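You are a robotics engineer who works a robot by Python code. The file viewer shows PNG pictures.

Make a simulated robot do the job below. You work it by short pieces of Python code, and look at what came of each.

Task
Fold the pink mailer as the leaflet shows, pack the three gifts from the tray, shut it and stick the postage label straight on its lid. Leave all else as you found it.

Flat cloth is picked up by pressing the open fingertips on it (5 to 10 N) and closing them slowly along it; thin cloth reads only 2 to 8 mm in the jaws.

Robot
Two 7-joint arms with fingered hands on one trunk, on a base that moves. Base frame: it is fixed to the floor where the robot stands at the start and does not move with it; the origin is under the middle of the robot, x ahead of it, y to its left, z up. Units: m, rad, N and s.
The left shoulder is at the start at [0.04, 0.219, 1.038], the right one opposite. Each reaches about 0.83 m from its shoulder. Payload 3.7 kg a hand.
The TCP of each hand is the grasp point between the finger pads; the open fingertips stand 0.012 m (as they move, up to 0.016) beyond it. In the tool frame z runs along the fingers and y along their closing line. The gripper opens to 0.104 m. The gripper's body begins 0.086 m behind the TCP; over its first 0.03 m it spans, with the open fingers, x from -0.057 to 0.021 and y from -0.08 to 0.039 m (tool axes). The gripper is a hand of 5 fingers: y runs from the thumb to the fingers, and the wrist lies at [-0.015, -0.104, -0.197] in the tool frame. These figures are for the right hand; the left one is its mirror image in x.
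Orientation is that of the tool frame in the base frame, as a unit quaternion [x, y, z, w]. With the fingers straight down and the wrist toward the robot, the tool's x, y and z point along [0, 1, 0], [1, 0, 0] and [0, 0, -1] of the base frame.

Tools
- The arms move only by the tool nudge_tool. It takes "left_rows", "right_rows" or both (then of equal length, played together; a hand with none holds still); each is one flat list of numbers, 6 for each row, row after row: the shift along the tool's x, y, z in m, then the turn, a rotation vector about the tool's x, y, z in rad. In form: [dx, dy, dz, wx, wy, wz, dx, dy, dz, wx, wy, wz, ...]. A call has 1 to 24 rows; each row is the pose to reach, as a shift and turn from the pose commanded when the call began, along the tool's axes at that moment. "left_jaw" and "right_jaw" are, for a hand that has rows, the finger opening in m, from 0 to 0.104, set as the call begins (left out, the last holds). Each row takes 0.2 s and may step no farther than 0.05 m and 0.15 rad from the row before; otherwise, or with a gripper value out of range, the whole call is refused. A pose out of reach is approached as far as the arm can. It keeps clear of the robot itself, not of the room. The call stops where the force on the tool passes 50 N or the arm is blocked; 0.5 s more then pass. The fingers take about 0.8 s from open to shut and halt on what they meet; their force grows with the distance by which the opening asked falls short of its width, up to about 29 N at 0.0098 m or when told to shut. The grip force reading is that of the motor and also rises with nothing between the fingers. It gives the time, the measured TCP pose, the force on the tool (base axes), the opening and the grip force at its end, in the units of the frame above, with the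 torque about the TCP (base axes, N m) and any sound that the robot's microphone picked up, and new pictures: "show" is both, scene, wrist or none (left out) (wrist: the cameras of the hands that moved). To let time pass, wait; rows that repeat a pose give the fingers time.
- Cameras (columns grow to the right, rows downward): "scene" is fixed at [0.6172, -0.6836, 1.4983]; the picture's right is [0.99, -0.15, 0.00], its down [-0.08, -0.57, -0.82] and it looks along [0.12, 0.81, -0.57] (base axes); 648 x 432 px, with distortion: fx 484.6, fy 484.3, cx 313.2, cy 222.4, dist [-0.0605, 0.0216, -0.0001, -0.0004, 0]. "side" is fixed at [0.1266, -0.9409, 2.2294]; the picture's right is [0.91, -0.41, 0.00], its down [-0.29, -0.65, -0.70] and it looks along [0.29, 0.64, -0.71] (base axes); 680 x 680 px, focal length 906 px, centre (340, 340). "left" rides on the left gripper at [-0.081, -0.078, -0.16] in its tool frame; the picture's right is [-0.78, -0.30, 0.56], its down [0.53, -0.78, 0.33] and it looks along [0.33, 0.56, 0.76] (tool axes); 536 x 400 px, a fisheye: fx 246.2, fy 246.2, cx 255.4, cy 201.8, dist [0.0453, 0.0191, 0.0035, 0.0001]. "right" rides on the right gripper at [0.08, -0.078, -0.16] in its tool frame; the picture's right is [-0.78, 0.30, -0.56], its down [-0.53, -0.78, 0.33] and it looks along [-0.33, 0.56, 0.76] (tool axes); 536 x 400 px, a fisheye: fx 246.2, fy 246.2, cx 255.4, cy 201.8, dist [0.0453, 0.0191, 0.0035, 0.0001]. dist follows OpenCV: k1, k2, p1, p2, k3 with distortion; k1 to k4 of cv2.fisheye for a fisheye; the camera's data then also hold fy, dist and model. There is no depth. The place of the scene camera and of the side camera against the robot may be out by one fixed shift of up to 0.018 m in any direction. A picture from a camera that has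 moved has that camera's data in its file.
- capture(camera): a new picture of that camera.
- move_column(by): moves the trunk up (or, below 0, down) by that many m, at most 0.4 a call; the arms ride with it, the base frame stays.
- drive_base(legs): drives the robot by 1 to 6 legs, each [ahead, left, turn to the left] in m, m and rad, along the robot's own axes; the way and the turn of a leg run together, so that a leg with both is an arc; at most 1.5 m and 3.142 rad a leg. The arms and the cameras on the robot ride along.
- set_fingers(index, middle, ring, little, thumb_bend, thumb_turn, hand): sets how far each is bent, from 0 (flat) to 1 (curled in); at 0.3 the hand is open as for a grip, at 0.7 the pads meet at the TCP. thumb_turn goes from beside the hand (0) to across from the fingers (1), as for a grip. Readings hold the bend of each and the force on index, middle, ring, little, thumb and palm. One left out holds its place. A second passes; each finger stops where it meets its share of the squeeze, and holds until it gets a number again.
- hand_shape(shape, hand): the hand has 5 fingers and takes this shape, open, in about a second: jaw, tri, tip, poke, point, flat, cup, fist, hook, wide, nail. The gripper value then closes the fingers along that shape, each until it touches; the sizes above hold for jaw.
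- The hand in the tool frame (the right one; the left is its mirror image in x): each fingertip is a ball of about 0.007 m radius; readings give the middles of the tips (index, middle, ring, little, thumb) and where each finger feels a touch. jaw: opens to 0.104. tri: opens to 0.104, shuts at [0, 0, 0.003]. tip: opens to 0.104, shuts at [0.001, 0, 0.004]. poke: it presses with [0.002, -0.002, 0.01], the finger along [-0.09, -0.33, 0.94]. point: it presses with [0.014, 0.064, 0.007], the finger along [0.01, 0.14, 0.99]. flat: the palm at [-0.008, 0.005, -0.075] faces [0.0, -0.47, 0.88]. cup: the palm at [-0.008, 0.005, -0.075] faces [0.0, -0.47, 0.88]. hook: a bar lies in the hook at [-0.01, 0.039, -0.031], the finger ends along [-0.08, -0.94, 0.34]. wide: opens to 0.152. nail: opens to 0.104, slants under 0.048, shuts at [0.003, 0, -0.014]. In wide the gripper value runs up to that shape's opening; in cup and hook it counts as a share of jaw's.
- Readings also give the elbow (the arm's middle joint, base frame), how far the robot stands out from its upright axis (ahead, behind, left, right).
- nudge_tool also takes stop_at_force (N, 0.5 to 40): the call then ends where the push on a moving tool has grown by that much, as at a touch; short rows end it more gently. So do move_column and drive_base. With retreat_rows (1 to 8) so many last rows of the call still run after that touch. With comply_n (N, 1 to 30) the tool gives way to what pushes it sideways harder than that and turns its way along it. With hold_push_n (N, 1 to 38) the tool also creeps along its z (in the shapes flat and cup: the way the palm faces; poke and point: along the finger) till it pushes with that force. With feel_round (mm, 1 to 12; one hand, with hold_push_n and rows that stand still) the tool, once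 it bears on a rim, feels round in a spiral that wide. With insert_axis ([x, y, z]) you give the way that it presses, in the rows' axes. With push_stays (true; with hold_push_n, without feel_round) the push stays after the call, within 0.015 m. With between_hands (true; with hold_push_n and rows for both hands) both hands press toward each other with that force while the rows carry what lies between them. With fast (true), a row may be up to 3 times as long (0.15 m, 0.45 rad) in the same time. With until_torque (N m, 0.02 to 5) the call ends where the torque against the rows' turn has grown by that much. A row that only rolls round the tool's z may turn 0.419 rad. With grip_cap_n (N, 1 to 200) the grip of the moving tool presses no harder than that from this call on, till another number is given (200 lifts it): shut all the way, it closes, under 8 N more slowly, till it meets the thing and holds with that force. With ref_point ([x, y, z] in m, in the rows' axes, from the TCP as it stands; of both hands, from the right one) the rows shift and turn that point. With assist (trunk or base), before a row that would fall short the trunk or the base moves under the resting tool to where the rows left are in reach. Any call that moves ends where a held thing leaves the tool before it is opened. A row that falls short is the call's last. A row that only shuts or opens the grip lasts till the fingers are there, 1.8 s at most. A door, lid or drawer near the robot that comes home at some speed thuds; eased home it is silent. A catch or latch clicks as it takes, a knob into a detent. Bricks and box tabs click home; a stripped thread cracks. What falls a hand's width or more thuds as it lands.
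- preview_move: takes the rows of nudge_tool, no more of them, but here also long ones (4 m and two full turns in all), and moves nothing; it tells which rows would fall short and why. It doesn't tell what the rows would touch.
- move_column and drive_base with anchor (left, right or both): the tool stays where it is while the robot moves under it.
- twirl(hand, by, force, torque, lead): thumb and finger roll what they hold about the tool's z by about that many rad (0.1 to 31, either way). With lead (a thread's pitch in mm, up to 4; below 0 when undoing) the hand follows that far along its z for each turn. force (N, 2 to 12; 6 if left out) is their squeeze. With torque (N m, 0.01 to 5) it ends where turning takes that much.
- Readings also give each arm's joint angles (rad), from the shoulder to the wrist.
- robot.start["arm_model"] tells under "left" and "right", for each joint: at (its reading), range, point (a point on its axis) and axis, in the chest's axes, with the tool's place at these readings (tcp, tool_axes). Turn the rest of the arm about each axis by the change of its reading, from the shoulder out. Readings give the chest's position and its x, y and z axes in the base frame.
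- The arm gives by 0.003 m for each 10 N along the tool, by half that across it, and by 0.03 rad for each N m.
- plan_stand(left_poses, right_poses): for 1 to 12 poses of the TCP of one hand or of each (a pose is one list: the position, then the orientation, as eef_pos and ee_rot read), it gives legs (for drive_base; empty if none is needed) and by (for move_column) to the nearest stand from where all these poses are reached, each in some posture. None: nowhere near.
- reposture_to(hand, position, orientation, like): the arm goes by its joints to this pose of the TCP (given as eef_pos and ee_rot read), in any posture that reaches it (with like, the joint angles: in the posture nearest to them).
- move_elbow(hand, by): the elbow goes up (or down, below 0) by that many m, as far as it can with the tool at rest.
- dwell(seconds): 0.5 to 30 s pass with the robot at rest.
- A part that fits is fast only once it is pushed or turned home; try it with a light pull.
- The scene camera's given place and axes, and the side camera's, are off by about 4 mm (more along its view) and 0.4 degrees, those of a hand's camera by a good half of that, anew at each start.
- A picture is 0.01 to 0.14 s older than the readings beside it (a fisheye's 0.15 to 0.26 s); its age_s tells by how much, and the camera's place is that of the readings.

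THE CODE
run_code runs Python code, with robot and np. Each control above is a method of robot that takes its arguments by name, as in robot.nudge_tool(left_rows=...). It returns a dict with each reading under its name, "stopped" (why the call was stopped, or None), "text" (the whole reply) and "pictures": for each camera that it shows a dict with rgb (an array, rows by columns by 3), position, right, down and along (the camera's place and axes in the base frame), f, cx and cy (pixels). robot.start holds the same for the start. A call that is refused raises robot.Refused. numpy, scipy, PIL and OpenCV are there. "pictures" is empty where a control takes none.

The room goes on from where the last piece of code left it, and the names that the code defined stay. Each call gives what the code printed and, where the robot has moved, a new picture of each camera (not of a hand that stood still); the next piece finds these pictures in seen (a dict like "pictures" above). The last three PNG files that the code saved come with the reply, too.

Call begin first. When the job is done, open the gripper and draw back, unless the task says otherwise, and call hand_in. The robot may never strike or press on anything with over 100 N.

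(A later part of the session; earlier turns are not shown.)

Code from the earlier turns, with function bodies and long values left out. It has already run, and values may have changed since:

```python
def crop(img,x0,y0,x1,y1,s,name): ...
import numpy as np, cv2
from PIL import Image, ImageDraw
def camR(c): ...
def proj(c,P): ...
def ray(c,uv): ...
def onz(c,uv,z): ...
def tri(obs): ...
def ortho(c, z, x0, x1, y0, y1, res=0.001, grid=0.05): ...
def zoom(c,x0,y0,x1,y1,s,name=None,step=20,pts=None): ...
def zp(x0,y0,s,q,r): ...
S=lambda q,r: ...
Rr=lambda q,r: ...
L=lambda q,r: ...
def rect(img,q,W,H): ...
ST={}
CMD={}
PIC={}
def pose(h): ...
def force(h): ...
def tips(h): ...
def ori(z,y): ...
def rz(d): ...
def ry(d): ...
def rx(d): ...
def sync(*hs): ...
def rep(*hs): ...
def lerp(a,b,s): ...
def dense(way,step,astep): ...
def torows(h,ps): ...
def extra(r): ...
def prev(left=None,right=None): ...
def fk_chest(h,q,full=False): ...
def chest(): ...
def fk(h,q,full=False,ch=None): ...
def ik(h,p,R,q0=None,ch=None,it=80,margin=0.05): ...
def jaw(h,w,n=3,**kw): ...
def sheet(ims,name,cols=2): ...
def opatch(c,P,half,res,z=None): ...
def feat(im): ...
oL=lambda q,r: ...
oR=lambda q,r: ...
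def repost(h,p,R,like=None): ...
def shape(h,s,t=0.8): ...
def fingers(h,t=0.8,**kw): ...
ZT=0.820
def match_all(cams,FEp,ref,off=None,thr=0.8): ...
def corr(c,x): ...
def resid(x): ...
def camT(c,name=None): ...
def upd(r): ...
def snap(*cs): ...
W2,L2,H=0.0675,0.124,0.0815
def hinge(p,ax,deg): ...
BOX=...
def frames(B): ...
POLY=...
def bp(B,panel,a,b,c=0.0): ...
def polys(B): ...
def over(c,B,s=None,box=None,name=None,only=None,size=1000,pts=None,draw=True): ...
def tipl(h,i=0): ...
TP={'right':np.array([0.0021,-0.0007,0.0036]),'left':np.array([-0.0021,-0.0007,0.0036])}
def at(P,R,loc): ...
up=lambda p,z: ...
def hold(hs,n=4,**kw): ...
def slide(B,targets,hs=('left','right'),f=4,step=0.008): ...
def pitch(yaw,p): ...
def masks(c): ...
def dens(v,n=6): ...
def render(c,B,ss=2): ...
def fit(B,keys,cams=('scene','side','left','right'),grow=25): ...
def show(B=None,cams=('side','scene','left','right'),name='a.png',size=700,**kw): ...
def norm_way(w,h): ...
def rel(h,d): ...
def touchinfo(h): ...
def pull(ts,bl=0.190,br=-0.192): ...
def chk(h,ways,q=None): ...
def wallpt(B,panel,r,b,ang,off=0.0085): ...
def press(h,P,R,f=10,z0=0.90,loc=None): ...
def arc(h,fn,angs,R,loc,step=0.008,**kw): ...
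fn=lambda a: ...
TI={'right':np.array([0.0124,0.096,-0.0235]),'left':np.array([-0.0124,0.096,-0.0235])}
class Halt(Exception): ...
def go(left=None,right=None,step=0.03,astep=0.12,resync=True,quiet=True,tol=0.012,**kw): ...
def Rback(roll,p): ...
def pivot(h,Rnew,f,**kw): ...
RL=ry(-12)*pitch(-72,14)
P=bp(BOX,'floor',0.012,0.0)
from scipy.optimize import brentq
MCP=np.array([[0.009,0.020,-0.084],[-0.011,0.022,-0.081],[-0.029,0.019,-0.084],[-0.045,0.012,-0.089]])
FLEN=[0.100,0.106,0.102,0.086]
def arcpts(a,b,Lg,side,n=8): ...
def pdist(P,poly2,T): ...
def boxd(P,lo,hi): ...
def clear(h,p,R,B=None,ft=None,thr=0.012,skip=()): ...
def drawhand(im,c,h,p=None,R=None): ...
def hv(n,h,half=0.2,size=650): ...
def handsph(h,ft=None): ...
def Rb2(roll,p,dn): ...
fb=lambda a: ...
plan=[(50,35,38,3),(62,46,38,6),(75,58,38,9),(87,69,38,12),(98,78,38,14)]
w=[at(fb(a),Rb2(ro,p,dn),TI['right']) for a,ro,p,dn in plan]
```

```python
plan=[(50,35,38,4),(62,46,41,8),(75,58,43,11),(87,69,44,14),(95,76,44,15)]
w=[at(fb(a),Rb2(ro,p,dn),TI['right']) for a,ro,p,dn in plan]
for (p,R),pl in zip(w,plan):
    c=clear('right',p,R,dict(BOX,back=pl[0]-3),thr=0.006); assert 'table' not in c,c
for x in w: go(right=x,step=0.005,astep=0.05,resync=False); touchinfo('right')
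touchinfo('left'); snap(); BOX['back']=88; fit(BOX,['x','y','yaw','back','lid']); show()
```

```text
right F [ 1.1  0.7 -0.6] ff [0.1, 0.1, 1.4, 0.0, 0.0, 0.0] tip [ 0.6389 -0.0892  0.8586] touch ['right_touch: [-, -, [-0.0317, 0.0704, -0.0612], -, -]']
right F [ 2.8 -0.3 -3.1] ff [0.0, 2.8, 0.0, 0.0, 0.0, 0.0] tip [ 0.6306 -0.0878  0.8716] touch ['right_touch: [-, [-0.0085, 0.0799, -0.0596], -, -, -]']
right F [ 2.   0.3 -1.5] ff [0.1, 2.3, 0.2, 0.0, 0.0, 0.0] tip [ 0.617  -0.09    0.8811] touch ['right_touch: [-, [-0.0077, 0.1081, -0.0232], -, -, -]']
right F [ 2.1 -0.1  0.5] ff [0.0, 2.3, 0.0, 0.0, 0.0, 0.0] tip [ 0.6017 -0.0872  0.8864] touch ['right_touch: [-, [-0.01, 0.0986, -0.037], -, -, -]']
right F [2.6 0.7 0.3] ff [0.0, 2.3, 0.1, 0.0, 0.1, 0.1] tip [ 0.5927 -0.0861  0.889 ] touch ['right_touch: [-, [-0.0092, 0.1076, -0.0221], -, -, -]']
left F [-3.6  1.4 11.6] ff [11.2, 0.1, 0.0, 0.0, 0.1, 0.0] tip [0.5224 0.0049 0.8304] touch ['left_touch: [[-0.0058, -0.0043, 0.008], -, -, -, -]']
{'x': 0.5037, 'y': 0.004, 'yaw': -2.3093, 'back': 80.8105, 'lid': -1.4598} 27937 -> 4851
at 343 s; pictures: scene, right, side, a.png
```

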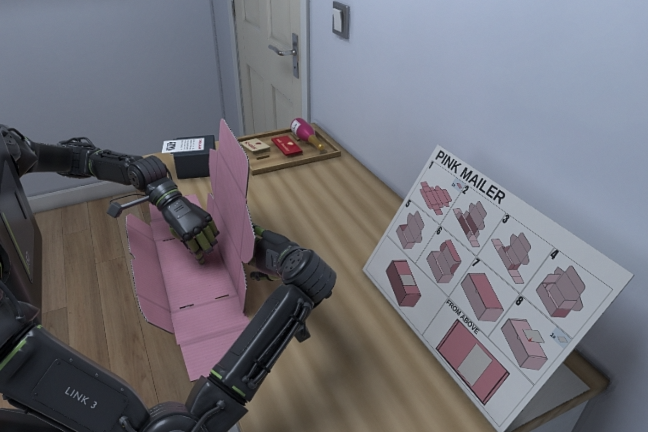

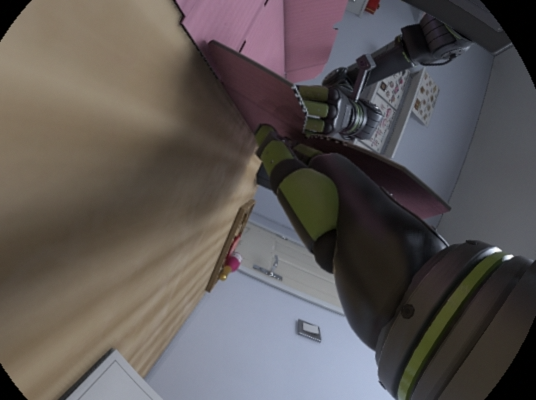

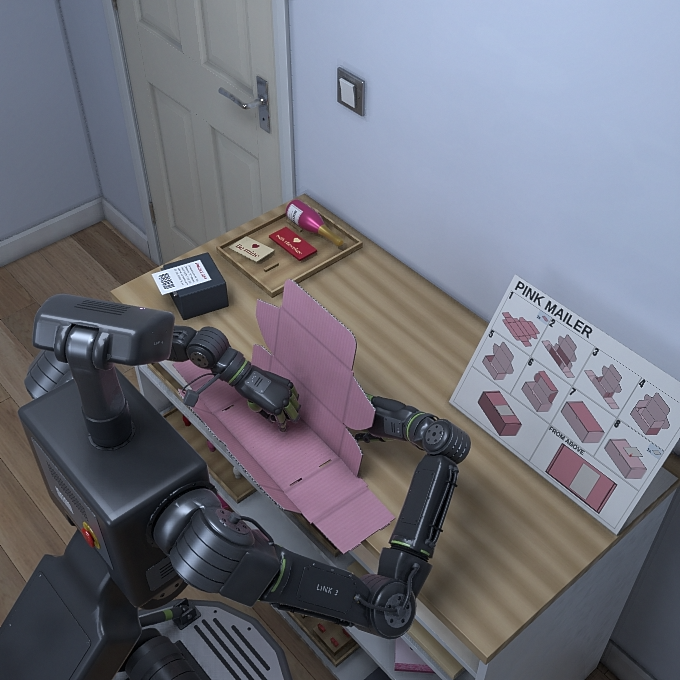

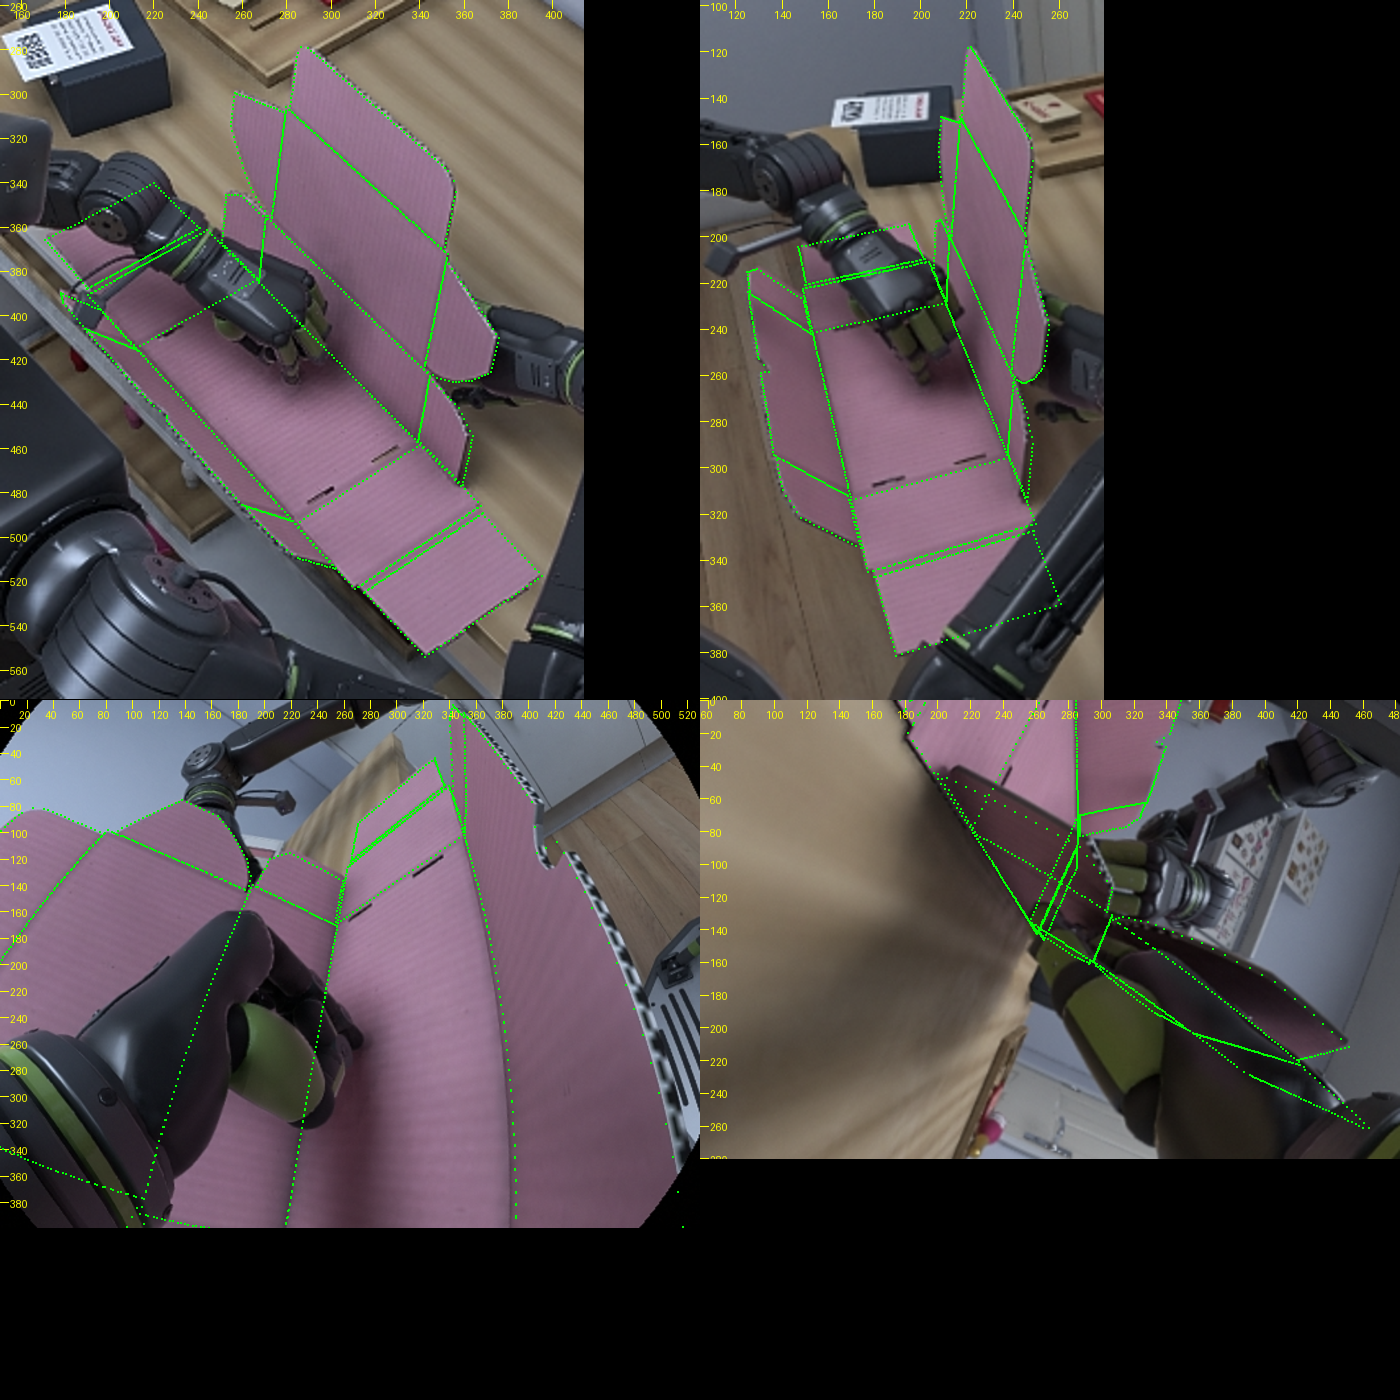

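```python
go(right=[w[2],w[1],w[0]],step=0.008,astep=0.08,resync=False); touchinfo('right')
sync('right'); go(right=[rel('right',[0.012,0,0.002]),(CMD['right'][0]+[0.012,-0.13,0.02],CMD['right'][1])],step=0.015)
go(right=at([0.60,-0.26,0.93],pitch(85,20),TI['right']))
sync('left'); go(left=rel('left',[0,0,0.012]),step=0.004); upd(robot.dwell(seconds=0.6)); touchinfo('left')
snap(); BOX['back']=48; BOX['lid']=0; fit(BOX,['x','y','yaw','back','front']); show(cams=('side','right'))
FLAT={'right':np.array([[0.0124,0.0962,-0.0232],[-0.0113,0.1066,-0.0191],[-0.0313,0.0969,-0.0246],[-0.0536,0.075,-0.0364],[0.0401,0.0571,-0.0461]])}; FLAT['left']=FLAT['right']*[-1,1,1]
B2=dict(BOX,x=0.57,y=0,yaw=0,back=126)
for yaw in (-90,-70,-50,-30):
  for p in (5,15):
    for b in (0.09,0.04,0.0):
      for a in np.arange(0.045,-0.03,-0.005):
        c=clear('left',*at(bp(B2,'floor',a,b,0.0085),pitch(yaw,p),FLAT['left'][1]),B2,FLAT['left'],thr=0.003,skip=('floor','oL','sL','iL'))
        c=[x for x in c.split(', ') if x and not x.startswith('table')]
        if not c: print(yaw,p,b,round(a,3)); break
```

```text
right F [-0.1  0.   0.4] ff [0.0, 0.0, 0.0, 0.0, 0.0, 0.0] tip [ 0.6382 -0.088   0.8602] touch []
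left F [-0.1  0.7 -0.1] ff [0.0, 0.0, 0.0, 0.0, 0.0, 0.0] tip [ 0.5291 -0.0031  0.8357] touch []
{'x': 0.5048, 'y': 0.0039, 'yaw': -2.4289, 'back': 46.0249, 'front': 53.7652} 9085 -> 5731
-70 5 0.09 -0.005
-70 5 0.04 -0.005
-70 15 0.09 0.005
-70 15 0.04 0.005
-70 15 0.0 0.005
-50 5 0.09 0.015
-50 5 0.04 0.015
-50 5 0.0 0.015
-30 5 0.09 0.035
-30 5 0.04 0.035
-30 5 0.0 0.035
at 353 s; pictures: scene, right, left, side, a.png
```

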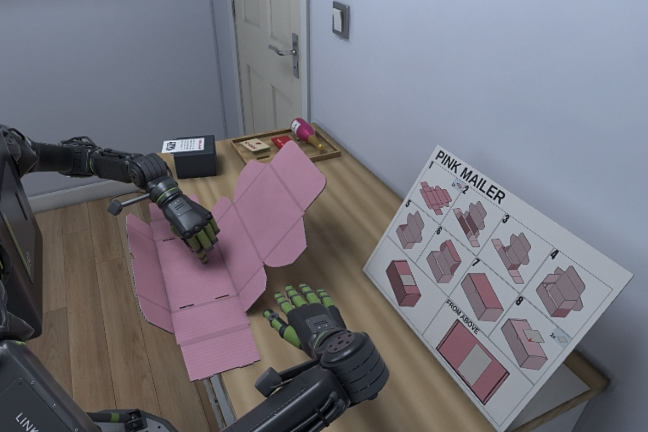

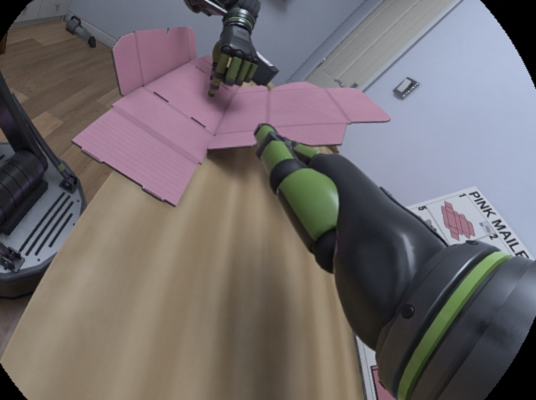

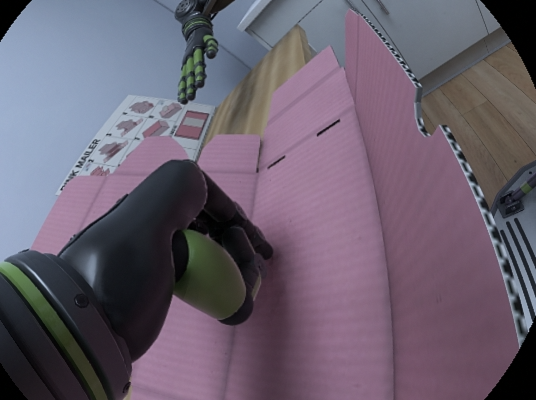

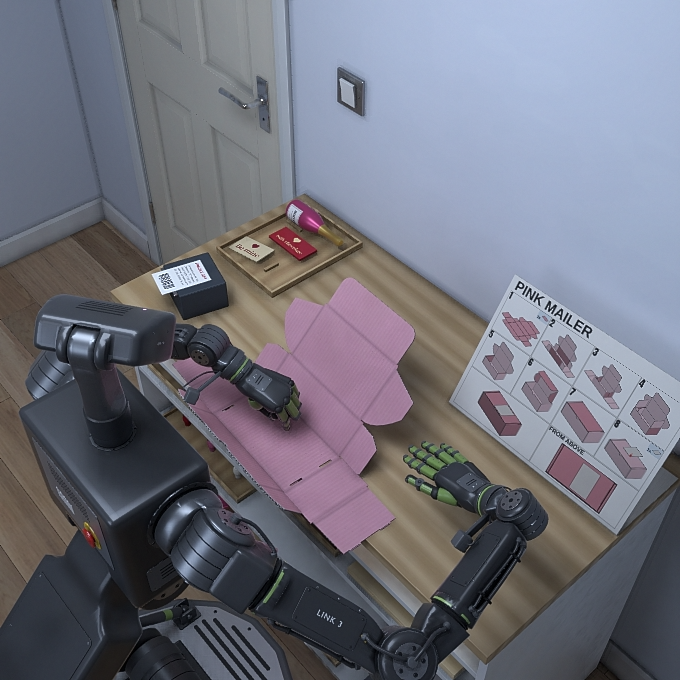

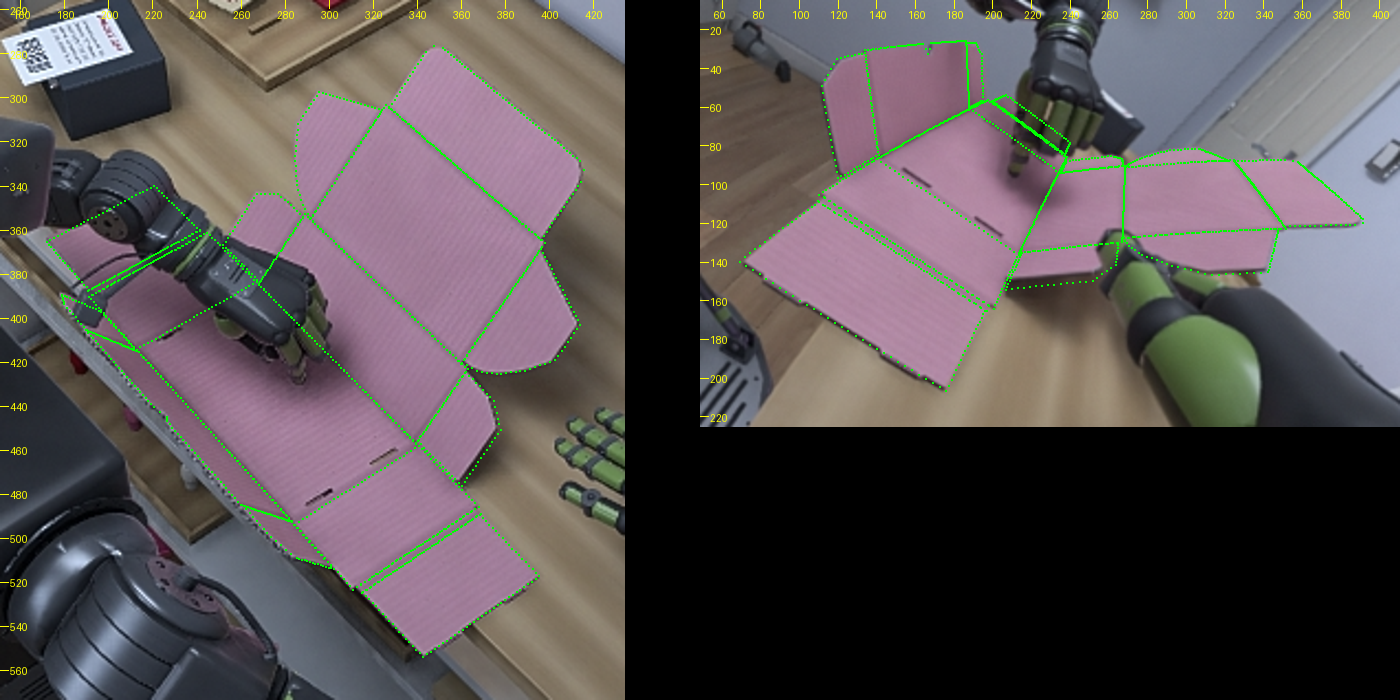

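```python
BOX['tBR']=6
go(left=rel('left',[-0.01,0.01,0.10])); shape('left','flat',1.5); print(ST['left_fingertips'])
RL=pitch(-52,6); M=FLAT['left'][1]
w=[at(bp(BOX,'floor',0.03,0.0,0.08),RL,M),at(bp(BOX,'floor',0.035,0.0,0.013),RL,M),at(bp(BOX,'floor',0.052,0.0,0.013),RL,M)]
chk('left',w); prev(left=w)
for x in w: print(clear('left',*x))
```

```text
[[-0.0124, 0.0937, -0.0211], [0.0114, 0.1059, -0.0192], [0.0332, 0.0984, -0.024], [0.0546, 0.0743, -0.0363], [-0.0415, 0.0562, -0.0462]]
left err 0.0169 q [ 0.63  1.19 -0.73  2.46  1.21 -1.03  0.21] elbow [0.27 0.44 1.  ] wrist [0.42 0.19 1.05]
left err 0.0000 q [ 0.43  1.18 -0.82  2.44  0.92 -0.89  0.24] elbow [0.25 0.44 0.98] wrist [0.4  0.18 0.99]
left err 0.0001 q [ 0.48  1.14 -0.82  2.39  0.96 -0.91  0.2 ] elbow [0.26 0.43 0.98] wrist [0.42 0.18 0.99]
left hand would fall short: row 1 (row 1: joint 4 at its end (1 is at the shoulder); short by 0.019 m and 0.07 rad; another posture of the arm reaches the last pose; with assist the robot looks for a place from which the rows are in reach)
left fingertips at the last pose, as now bent (base frame): [[0.509, 0.149, 0.835], [0.532, 0.16, 0.834], [0.538, 0.183, 0.838], [0.531, 0.215, 0.848], [0.459, 0.148, 0.857]]

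floor-middleT 4, floor-indexT 5, floor-ringT 8, table-middleT 7, table-indexT 7, table-ringT 11
floor-middleT 4, floor-indexT 5, floor-ringT 8, back-ringT 6, back-middleT 12, table-middleT 7, table-indexT 7, table-ringT 11
at 357 s; pictures: scene, left, side
```

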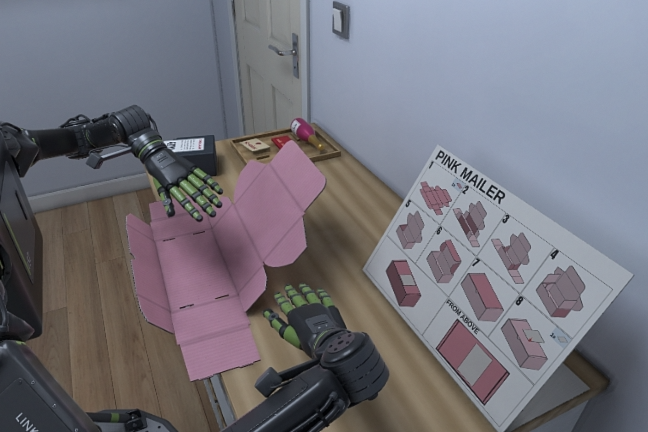

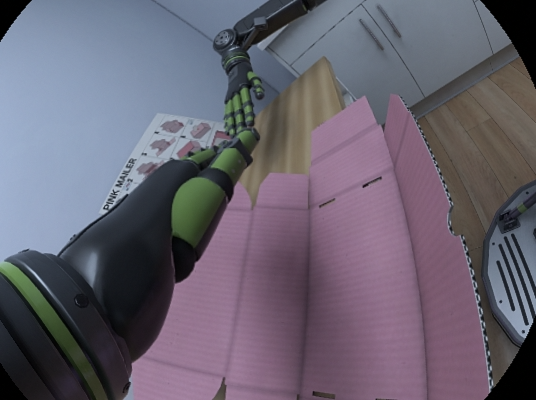

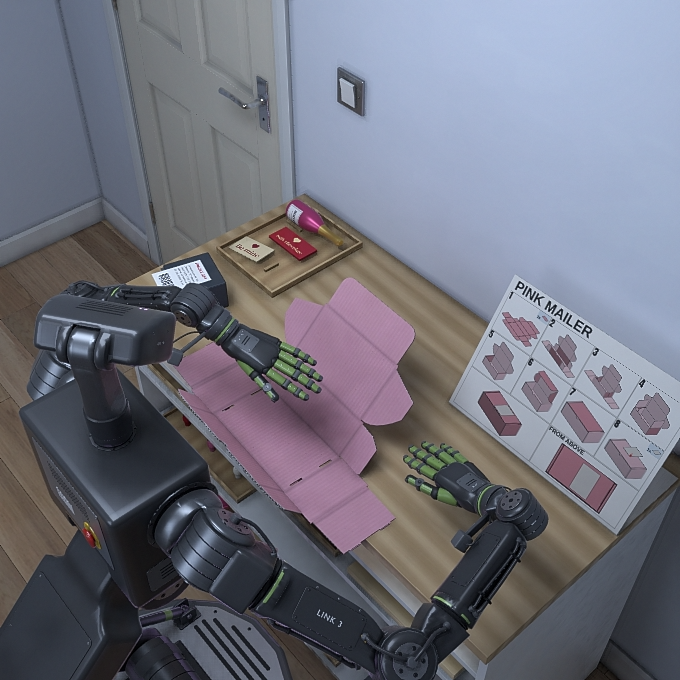

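```python
RL=pitch(-60,8)
w=[at(bp(BOX,'floor',0.045,-0.01,0.07),RL,M),at(bp(BOX,'floor',0.042,-0.02,0.013),RL,M)]
for x in w: print(clear('left',*x))
go(left=w,step=0.015); touchinfo('left')
go(left=rel('left',[0.068,-0.004,0]),step=0.005); touchinfo('left')
go(left=rel('left',[-0.02,0,0.003]),step=0.005)
BOX['x']+=0.055; snap(); fit(BOX,['x','y','yaw','back']); show(cams=('side','scene'))
```

```text
floor-middleT 4, floor-indexT 5, floor-ringT 8, back-ringT 11, table-middleT 7, table-indexT 7, table-ringT 11
left F [-0.   0.3  0. ] ff [0.0, 0.1, 0.1, 0.1, 0.0, 0.0] tip [ 0.5203 -0.0176  0.8354] touch []
left F [ 0.5 -0.4  0.5] ff [0.0, 0.0, 0.2, 0.1, 0.2, 0.0] tip [ 0.5877 -0.0232  0.8391] touch []
{'x': 0.5678, 'y': 0.0083, 'yaw': -0.9064, 'back': 20.8566} 48071 -> 25601
at 365 s; pictures: scene, left, side, a.png
```

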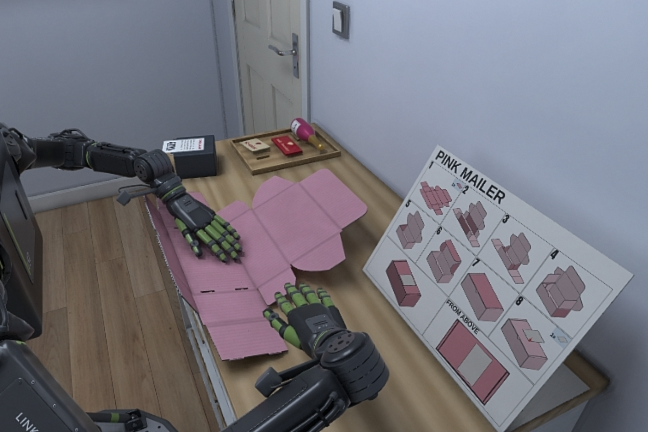

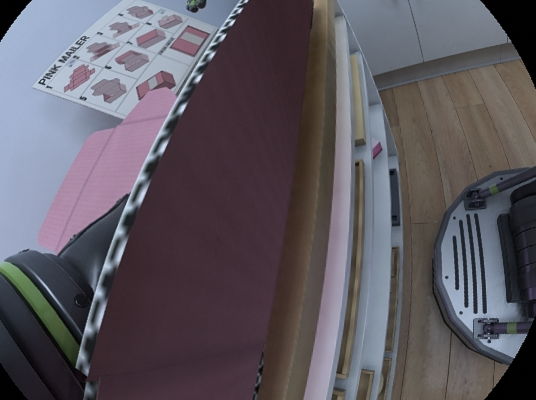

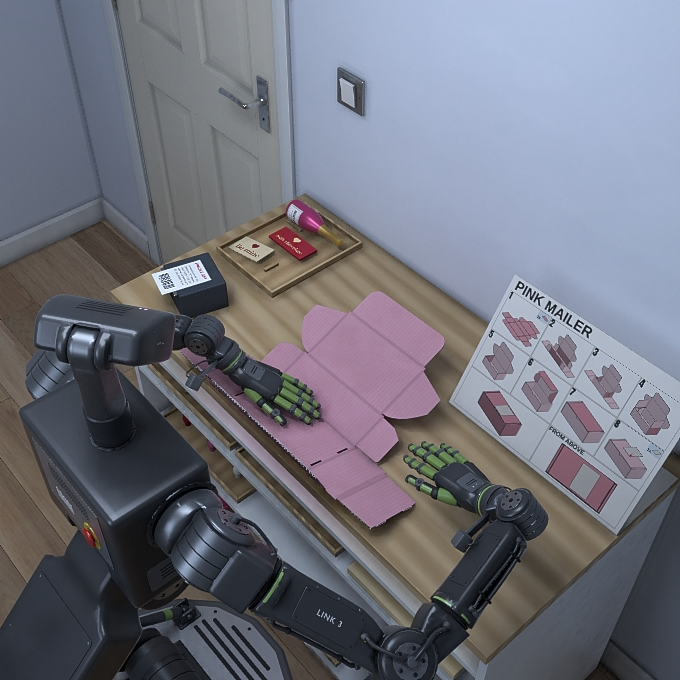

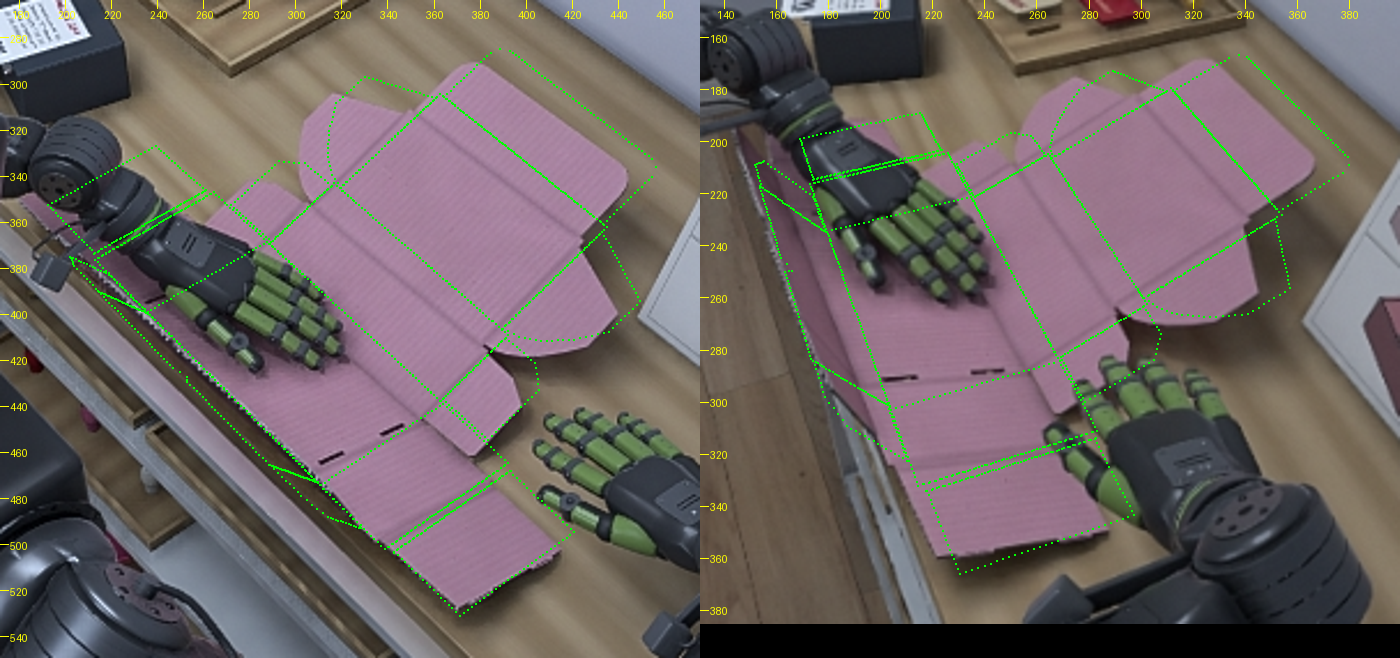

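```python
B2=dict(BOX,x=0.55,back=46,pitch=22,z=0.821+0.0675*np.sin(np.radians(22))); fit(B2,['x','y','yaw','pitch','z']); fit(B2,['x','y','yaw','pitch','z','back'])
cr=bp(B2,'floor',W2,0); print(cr,tips('left'),clear('left',*pose('left'),B2)); show(B2,cams=('side','scene'))
```

```text
{'x': 0.5398, 'y': -0.0067, 'yaw': 1.1569, 'pitch': 19.7817, 'z': 0.8348} 38091 -> 10841
{'x': 0.5398, 'y': -0.001, 'yaw': 1.2593, 'pitch': 17.1981, 'z': 0.8389, 'back': 38.9113} 11138 -> 7991
[0.6043 0.0004 0.8189] [[ 0.5685 -0.0226  0.8423]
 [ 0.5929 -0.0209  0.8371]
 [ 0.6078 -0.0033  0.841 ]
 [ 0.6136  0.0298  0.8495]
 [ 0.5219 -0.0016  0.8576]] floor-indexT 3, floor-thumbT 4, floor-middleT 5, front-cam 11, back-ringT 11, tFL-cam 10, table-middleT 10
at 365 s; pictures: a.png
```

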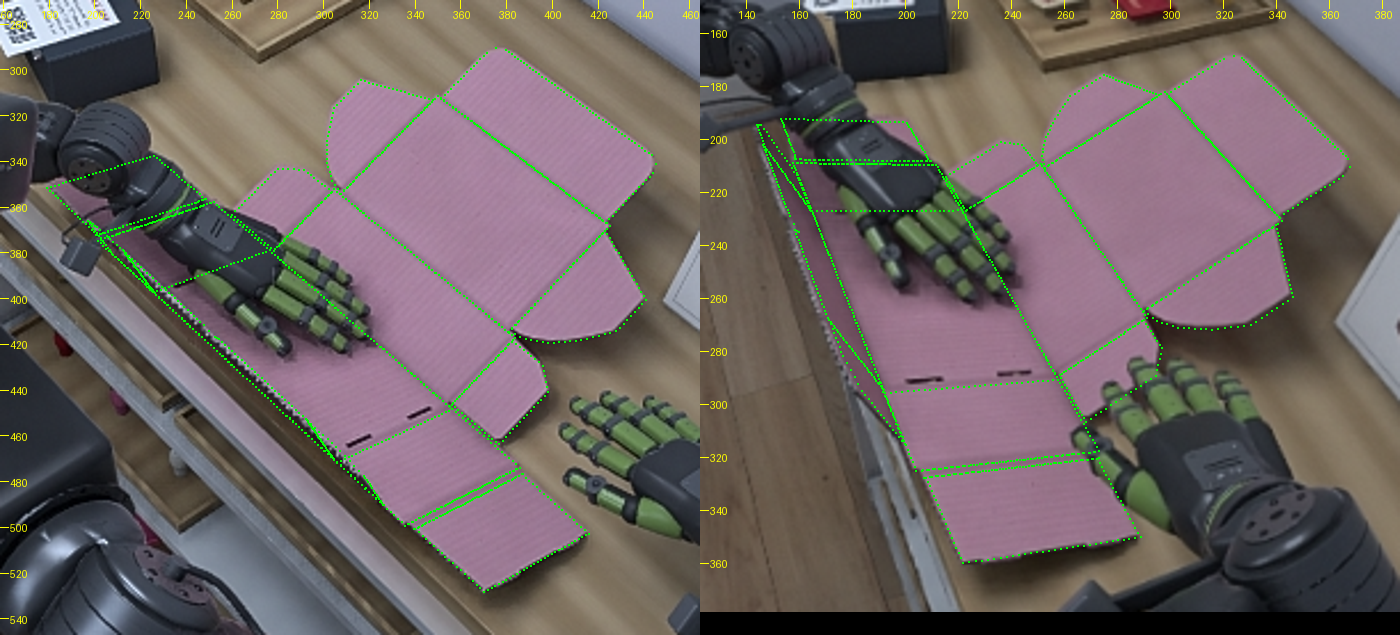

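```python
BOX.update(x=0.537,y=-0.001,yaw=1.2,back=44)
RL=pitch(-62,9); P=bp(BOX,'floor',0.006,-0.02,0.0)
w=[at(up(P,0.834),RL,M)]; prev(left=w); print(clear('left',*w[0],dict(BOX,back=126)))
go(left=w,step=0.005); touchinfo('left')
for z in (0.829,0.825,0.822): go(left=at(up(P,z),RL,M),step=0.002,resync=False); touchinfo('left')
snap(); fit(BOX,['x','y','yaw','back']); show(cams=('side','scene'))
plan=[(48,30,36,4),(62,46,41,8),(75,58,43,11),(87,69,44,14),(100,80,44,15),(112,90,44,16),(124,100,44,17),(134,108,44,17)]
w=[at(fb(a),Rb2(ro,p,dn),TI['right']) for a,ro,p,dn in plan]; chk('right',w)
for (p,R),pl in zip(w,plan): B2=dict(BOX,back=pl[0]-6); print(pl,clear('right',p,R,B2,thr=0.004),'|| L:',clear('left',*pose('left'),B2,skip=('floor',)))
```

```text
every row is in reach
left fingertips at the last pose, as now bent (base frame): [[0.502, 0.127, 0.838], [0.525, 0.135, 0.834], [0.535, 0.156, 0.837], [0.533, 0.189, 0.846], [0.451, 0.136, 0.854]]
floor-middleT 4, floor-ringT 8, floor-indexT 9, front-thumb 9, back-little 2, lid-little 3, lid-palm 10, wL-wrist 12, table-middleT 7, table-ringT 11, table-indexT 12
left F [ 0.5 -0.9  0.4] ff [0.1, 0.0, 0.0, 0.0, 0.0, 0.0] tip [ 0.5189 -0.0198  0.8396] touch []
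left F [-0.5  0.   0.8] ff [0.1, 0.3, 0.0, 0.0, 0.0, 0.0] tip [ 0.52   -0.0207  0.8344] touch ['left_touch: [-, [0.0112, 0.1042, -0.0125], -, -, -]']
left F [ 1.  -0.6  2.1] ff [0.1, 1.6, 0.1, 0.1, 0.0, 0.0] tip [ 0.5186 -0.0201  0.8303] touch ['left_touch: [-, [0.011, 0.1071, -0.0158], -, -, -]']
left F [ 0.  -1.3  4.3] ff [0.2, 4.0, 0.8, 0.0, 0.0, 0.1] tip [ 0.5186 -0.0194  0.8308] touch ['left_touch: [-, [0.0105, 0.1059, -0.0164], [0.0338, 0.0961, -0.0172], -, -]']
{'x': 0.5362, 'y': -0.0016, 'yaw': 1.157, 'back': 38.7148} 16472 -> 11267
right err 0.0002 q [ 0.91  0.33 -0.58  0.87  1.85 -1.44 -2.02] elbow [ 0.43 -0.38  0.92] wrist [ 0.72 -0.34  0.92]
right err 0.0000 q [ 0.91  0.34 -0.56  0.94  1.85 -1.45 -2.23] elbow [ 0.43 -0.38  0.93] wrist [ 0.72 -0.33  0.94]
right err 0.0000 q [ 0.89  0.37 -0.55  1.1   1.83 -1.43 -2.32] elbow [ 0.43 -0.39  0.92] wrist [ 0.71 -0.33  0.97]
right err 0.0000 q [ 0.86  0.42 -0.54  1.28  1.78 -1.38 -2.37] elbow [ 0.42 -0.41  0.92] wrist [ 0.68 -0.32  1.  ]
right err 0.0001 q [ 0.78  0.49 -0.52  1.5   1.73 -1.3  -2.41] elbow [ 0.4  -0.43  0.91] wrist [ 0.65 -0.32  1.01]
right err 0.0000 q [ 0.71  0.54 -0.49  1.68  1.68 -1.22 -2.46] elbow [ 0.38 -0.44  0.9 ] wrist [ 0.61 -0.32  1.02]
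right err 0.0001 q [ 0.62  0.59 -0.47  1.84  1.61 -1.13 -2.52] elbow [ 0.35 -0.46  0.89] wrist [ 0.57 -0.32  1.02]
right err 0.0001 q [ 0.52  0.62 -0.43  1.96  1.57 -1.05 -2.61] elbow [ 0.33 -0.47  0.88] wrist [ 0.55 -0.32  1.01]
(48, 30, 36, 4) back-index -9, back-middle 1, lid-middle -6, lid-ring -6, lid-index -3, tBR-index -8, tBR-thumbT 0, wR-middle -7, wR-ring -7, wR-index -5, wR-little 2, wR-palm 2 || L: front-thumb 4, table-middleT 1, table-ringT 3, table-indexT 4, table-littleT 11
(62, 46, 41, 8) back-index -6, back-middleT 0, lid-middle -5, lid-ring -4, lid-index -3, tBR-index -5, wR-index -5, wR-middle -4, wR-ring -4 || L: front-thumb 4, table-middleT 1, table-ringT 3, table-indexT 4, table-littleT 11
(75, 58, 43, 11) back-index -4, back-middleT -0, lid-middle -4, lid-index -2, lid-ring -2, tBR-index -3, wR-index -4, wR-middle -2, wR-ring -1 || L: front-thumb 4, table-middleT 1, table-ringT 3, table-indexT 4, table-littleT 11
(87, 69, 44, 14) back-index -3, back-middleT -1, lid-middle -3, lid-index -2, lid-ring 0, tBR-index -1, wR-index -3, wR-middle -0, wR-ring 1 || L: front-thumb 4, table-middleT 1, table-ringT 3, table-indexT 4, table-littleT 11
(100, 80, 44, 15) back-index -2, back-middleT -0, lid-middle -3, lid-index -2, lid-ring 2, tBR-index 0, wR-index -2, wR-middle 1, wR-ring 3 || L: front-thumb 4, table-middleT 1, table-ringT 3, table-indexT 4, table-littleT 11
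(112, 90, 44, 16) back-index -2, back-middleT -0, lid-middle -2, lid-index -1, lid-ring 4, tBR-index 1, wR-index -1, wR-middle 2 || L: front-thumb 4, table-middleT 1, table-ringT 3, table-indexT 4, table-littleT 11
(124, 100, 44, 17) back-index -1, back-middleT 0, lid-middle -1, lid-index -1, tBR-index 2, wR-index -0, wR-middle 4 || L: front-thumb 4, table-middleT 1, table-ringT 3, table-indexT 4, table-littleT 11
(134, 108, 44, 17) back-index -1, back-middleT 1, lid-index -1, lid-middle -0, tBR-index 3, wR-index 0 || L: front-thumb 4, back-little 4, lid-little 6, wL-wrist 9, table-middleT 1, table-ringT 3, table-indexT 4, table-littleT 11
at 370 s; pictures: scene, left, side, a.png
```

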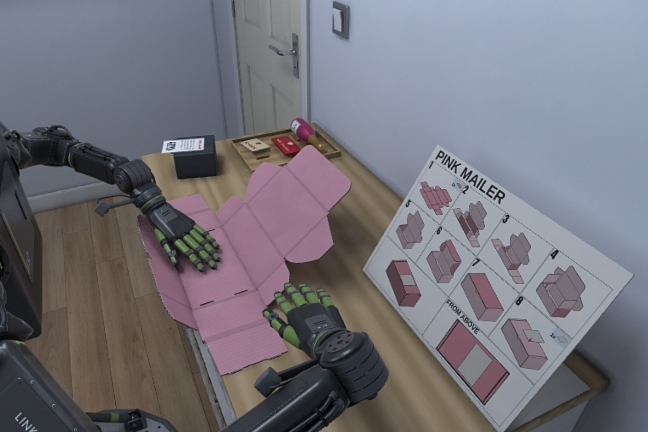

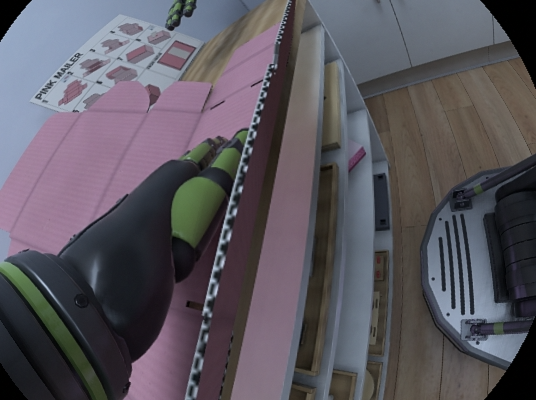

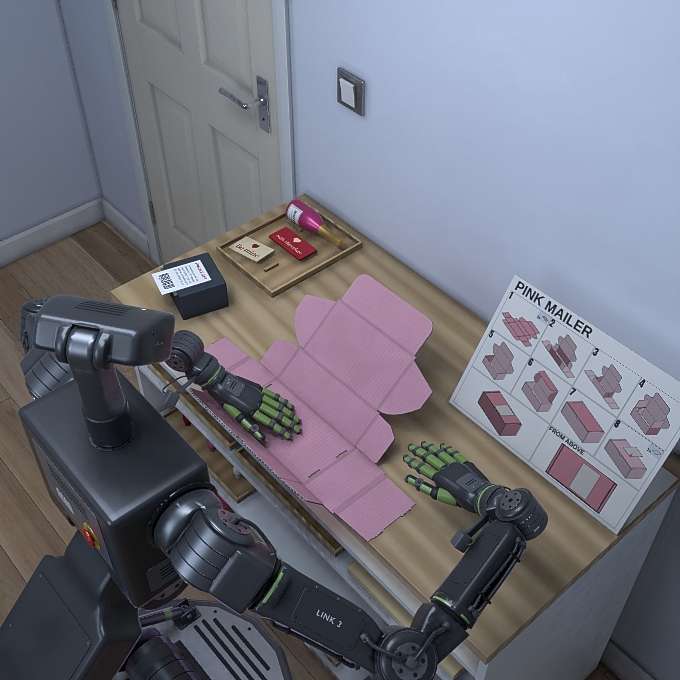

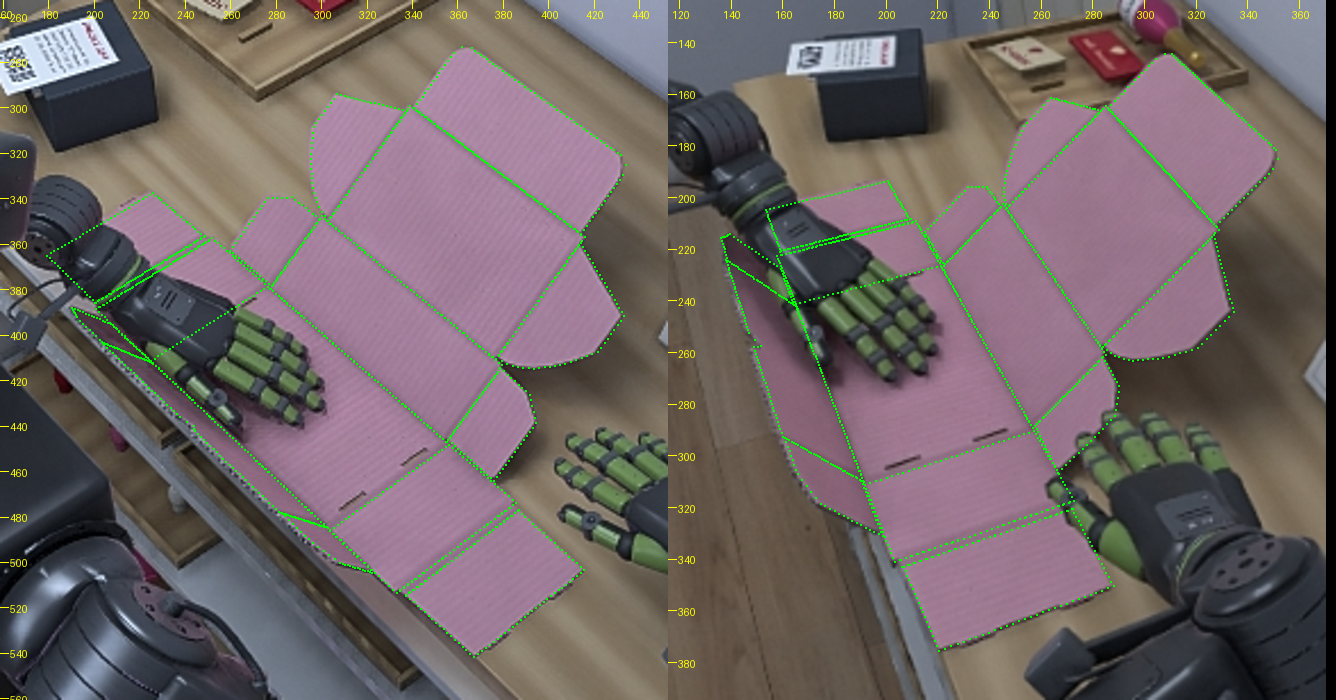

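```python
go(left=at(up(P,0.8185),RL,M),step=0.002,resync=False); touchinfo('left')
fbb=lambda a,b:wallpt(BOX,'back',0.068,b,a,0.014)
R0=Rb2(20,32,3)
w0=[at(fbb(36,-0.215)+[0,0,0.02],R0,TI['right']),at(fbb(33,-0.215),R0,TI['right']),at(fbb(33,-0.15),R0,TI['right']),at(fbb(33,-0.085),R0,TI['right'])]
for x in w0: print(clear('right',*x,thr=0.006))
prev(right=w0)
```

```text
left F [-0.9  1.4  9.1] ff [0.7, 6.5, 0.9, 0.1, 0.0, 0.0] tip [ 0.5197 -0.0199  0.8298] touch ['left_touch: [[-0.0131, 0.0956, -0.0193], [0.0097, 0.107, -0.0164], [0.0323, 0.0961, -0.0193], -, -]']



back-index 4, tBR-index 2, wR-index 3
every row is in reach
right fingertips at the last pose, as now bent (base frame): [[0.667, 0.108, 0.846], [0.678, 0.127, 0.856], [0.701, 0.128, 0.864], [0.732, 0.116, 0.871], [0.664, 0.054, 0.841]]
at 370 s; pictures: scene, left, side
```

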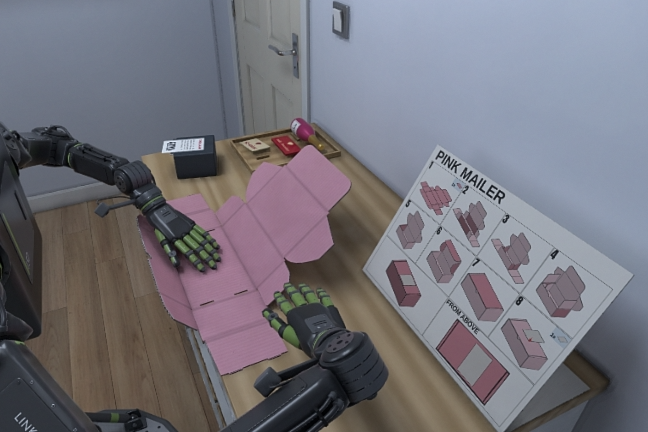

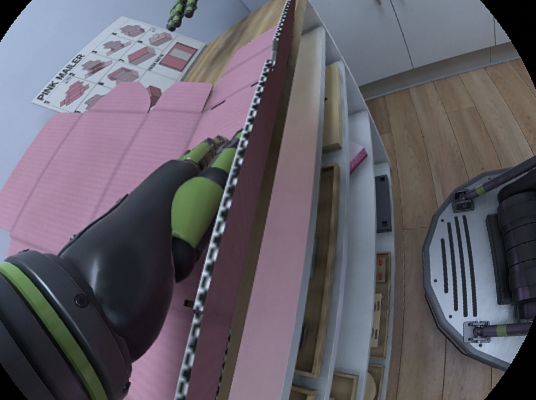

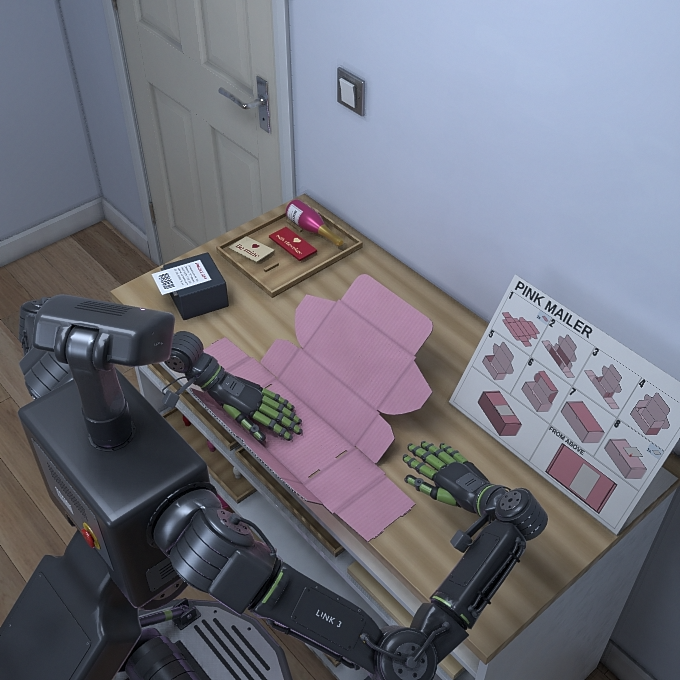

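```python
go(right=w0[:2]); go(right=w0[2:],step=0.012); touchinfo('right')
for x in w[:5]: go(right=x,step=0.005,astep=0.05,resync=False); touchinfo('right')
touchinfo('left'); snap(); BOX['back']=90; fit(BOX,['x','y','yaw','back','lid'],cams=('side','scene','right')); show(cams=('side','scene'))
```

```text
right F [-0.3 -0.  -0.1] ff [0.0, 0.0, 0.1, 0.1, 0.0, 0.0] tip [ 0.672  -0.0858  0.8455] touch []
right F [-0.9 -0.3  0.8] ff [0.0, 0.4, 0.1, 0.0, 0.0, 0.0] tip [ 0.6654 -0.0858  0.8604] touch ['right_touch: [-, [-0.0079, 0.0793, -0.0595], -, -, -]']
right F [ 1.   0.  -1.1] ff [0.0, 0.0, 0.6, 0.1, 0.1, 0.1] tip [ 0.6513 -0.0853  0.8715] touch ['right_touch: [-, -, [-0.0298, 0.072, -0.0624], -, -]']
right F [ 1.9  1.3 -1.1] ff [1.9, 0.4, 0.1, 0.1, 0.1, 0.1] tip [ 0.635  -0.0885  0.8847] touch ['right_touch: [[0.0138, 0.0921, -0.0447], [-0.0086, 0.1018, -0.0419], -, -, -]']
right F [ 3.2 -0.6  0.5] ff [2.6, 0.0, 0.1, 0.0, 0.1, 0.0] tip [ 0.6243 -0.0884  0.8895] touch ['right_touch: [[0.0132, 0.0902, -0.0422], -, -, -, -]']
right F [ 3.   0.4 -0.3] ff [2.6, 0.1, 0.0, 0.0, 0.1, 0.0] tip [ 0.6078 -0.088   0.8914] touch ['right_touch: [[0.0169, 0.0992, -0.0307], -, -, -, -]']
left F [-0.3  1.3  9.6] ff [0.0, 10.4, 0.0, 0.1, 0.0, 0.0] tip [ 0.5178 -0.0219  0.8307] touch ['left_touch: [-, [0.0097, 0.1062, -0.0152], -, -, -]']
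{'x': 0.536, 'y': -0.0, 'yaw': 0.9322, 'back': 95.2618, 'lid': -1.0322} 7374 -> 2546
at 384 s; pictures: scene, right, side, a.png
```

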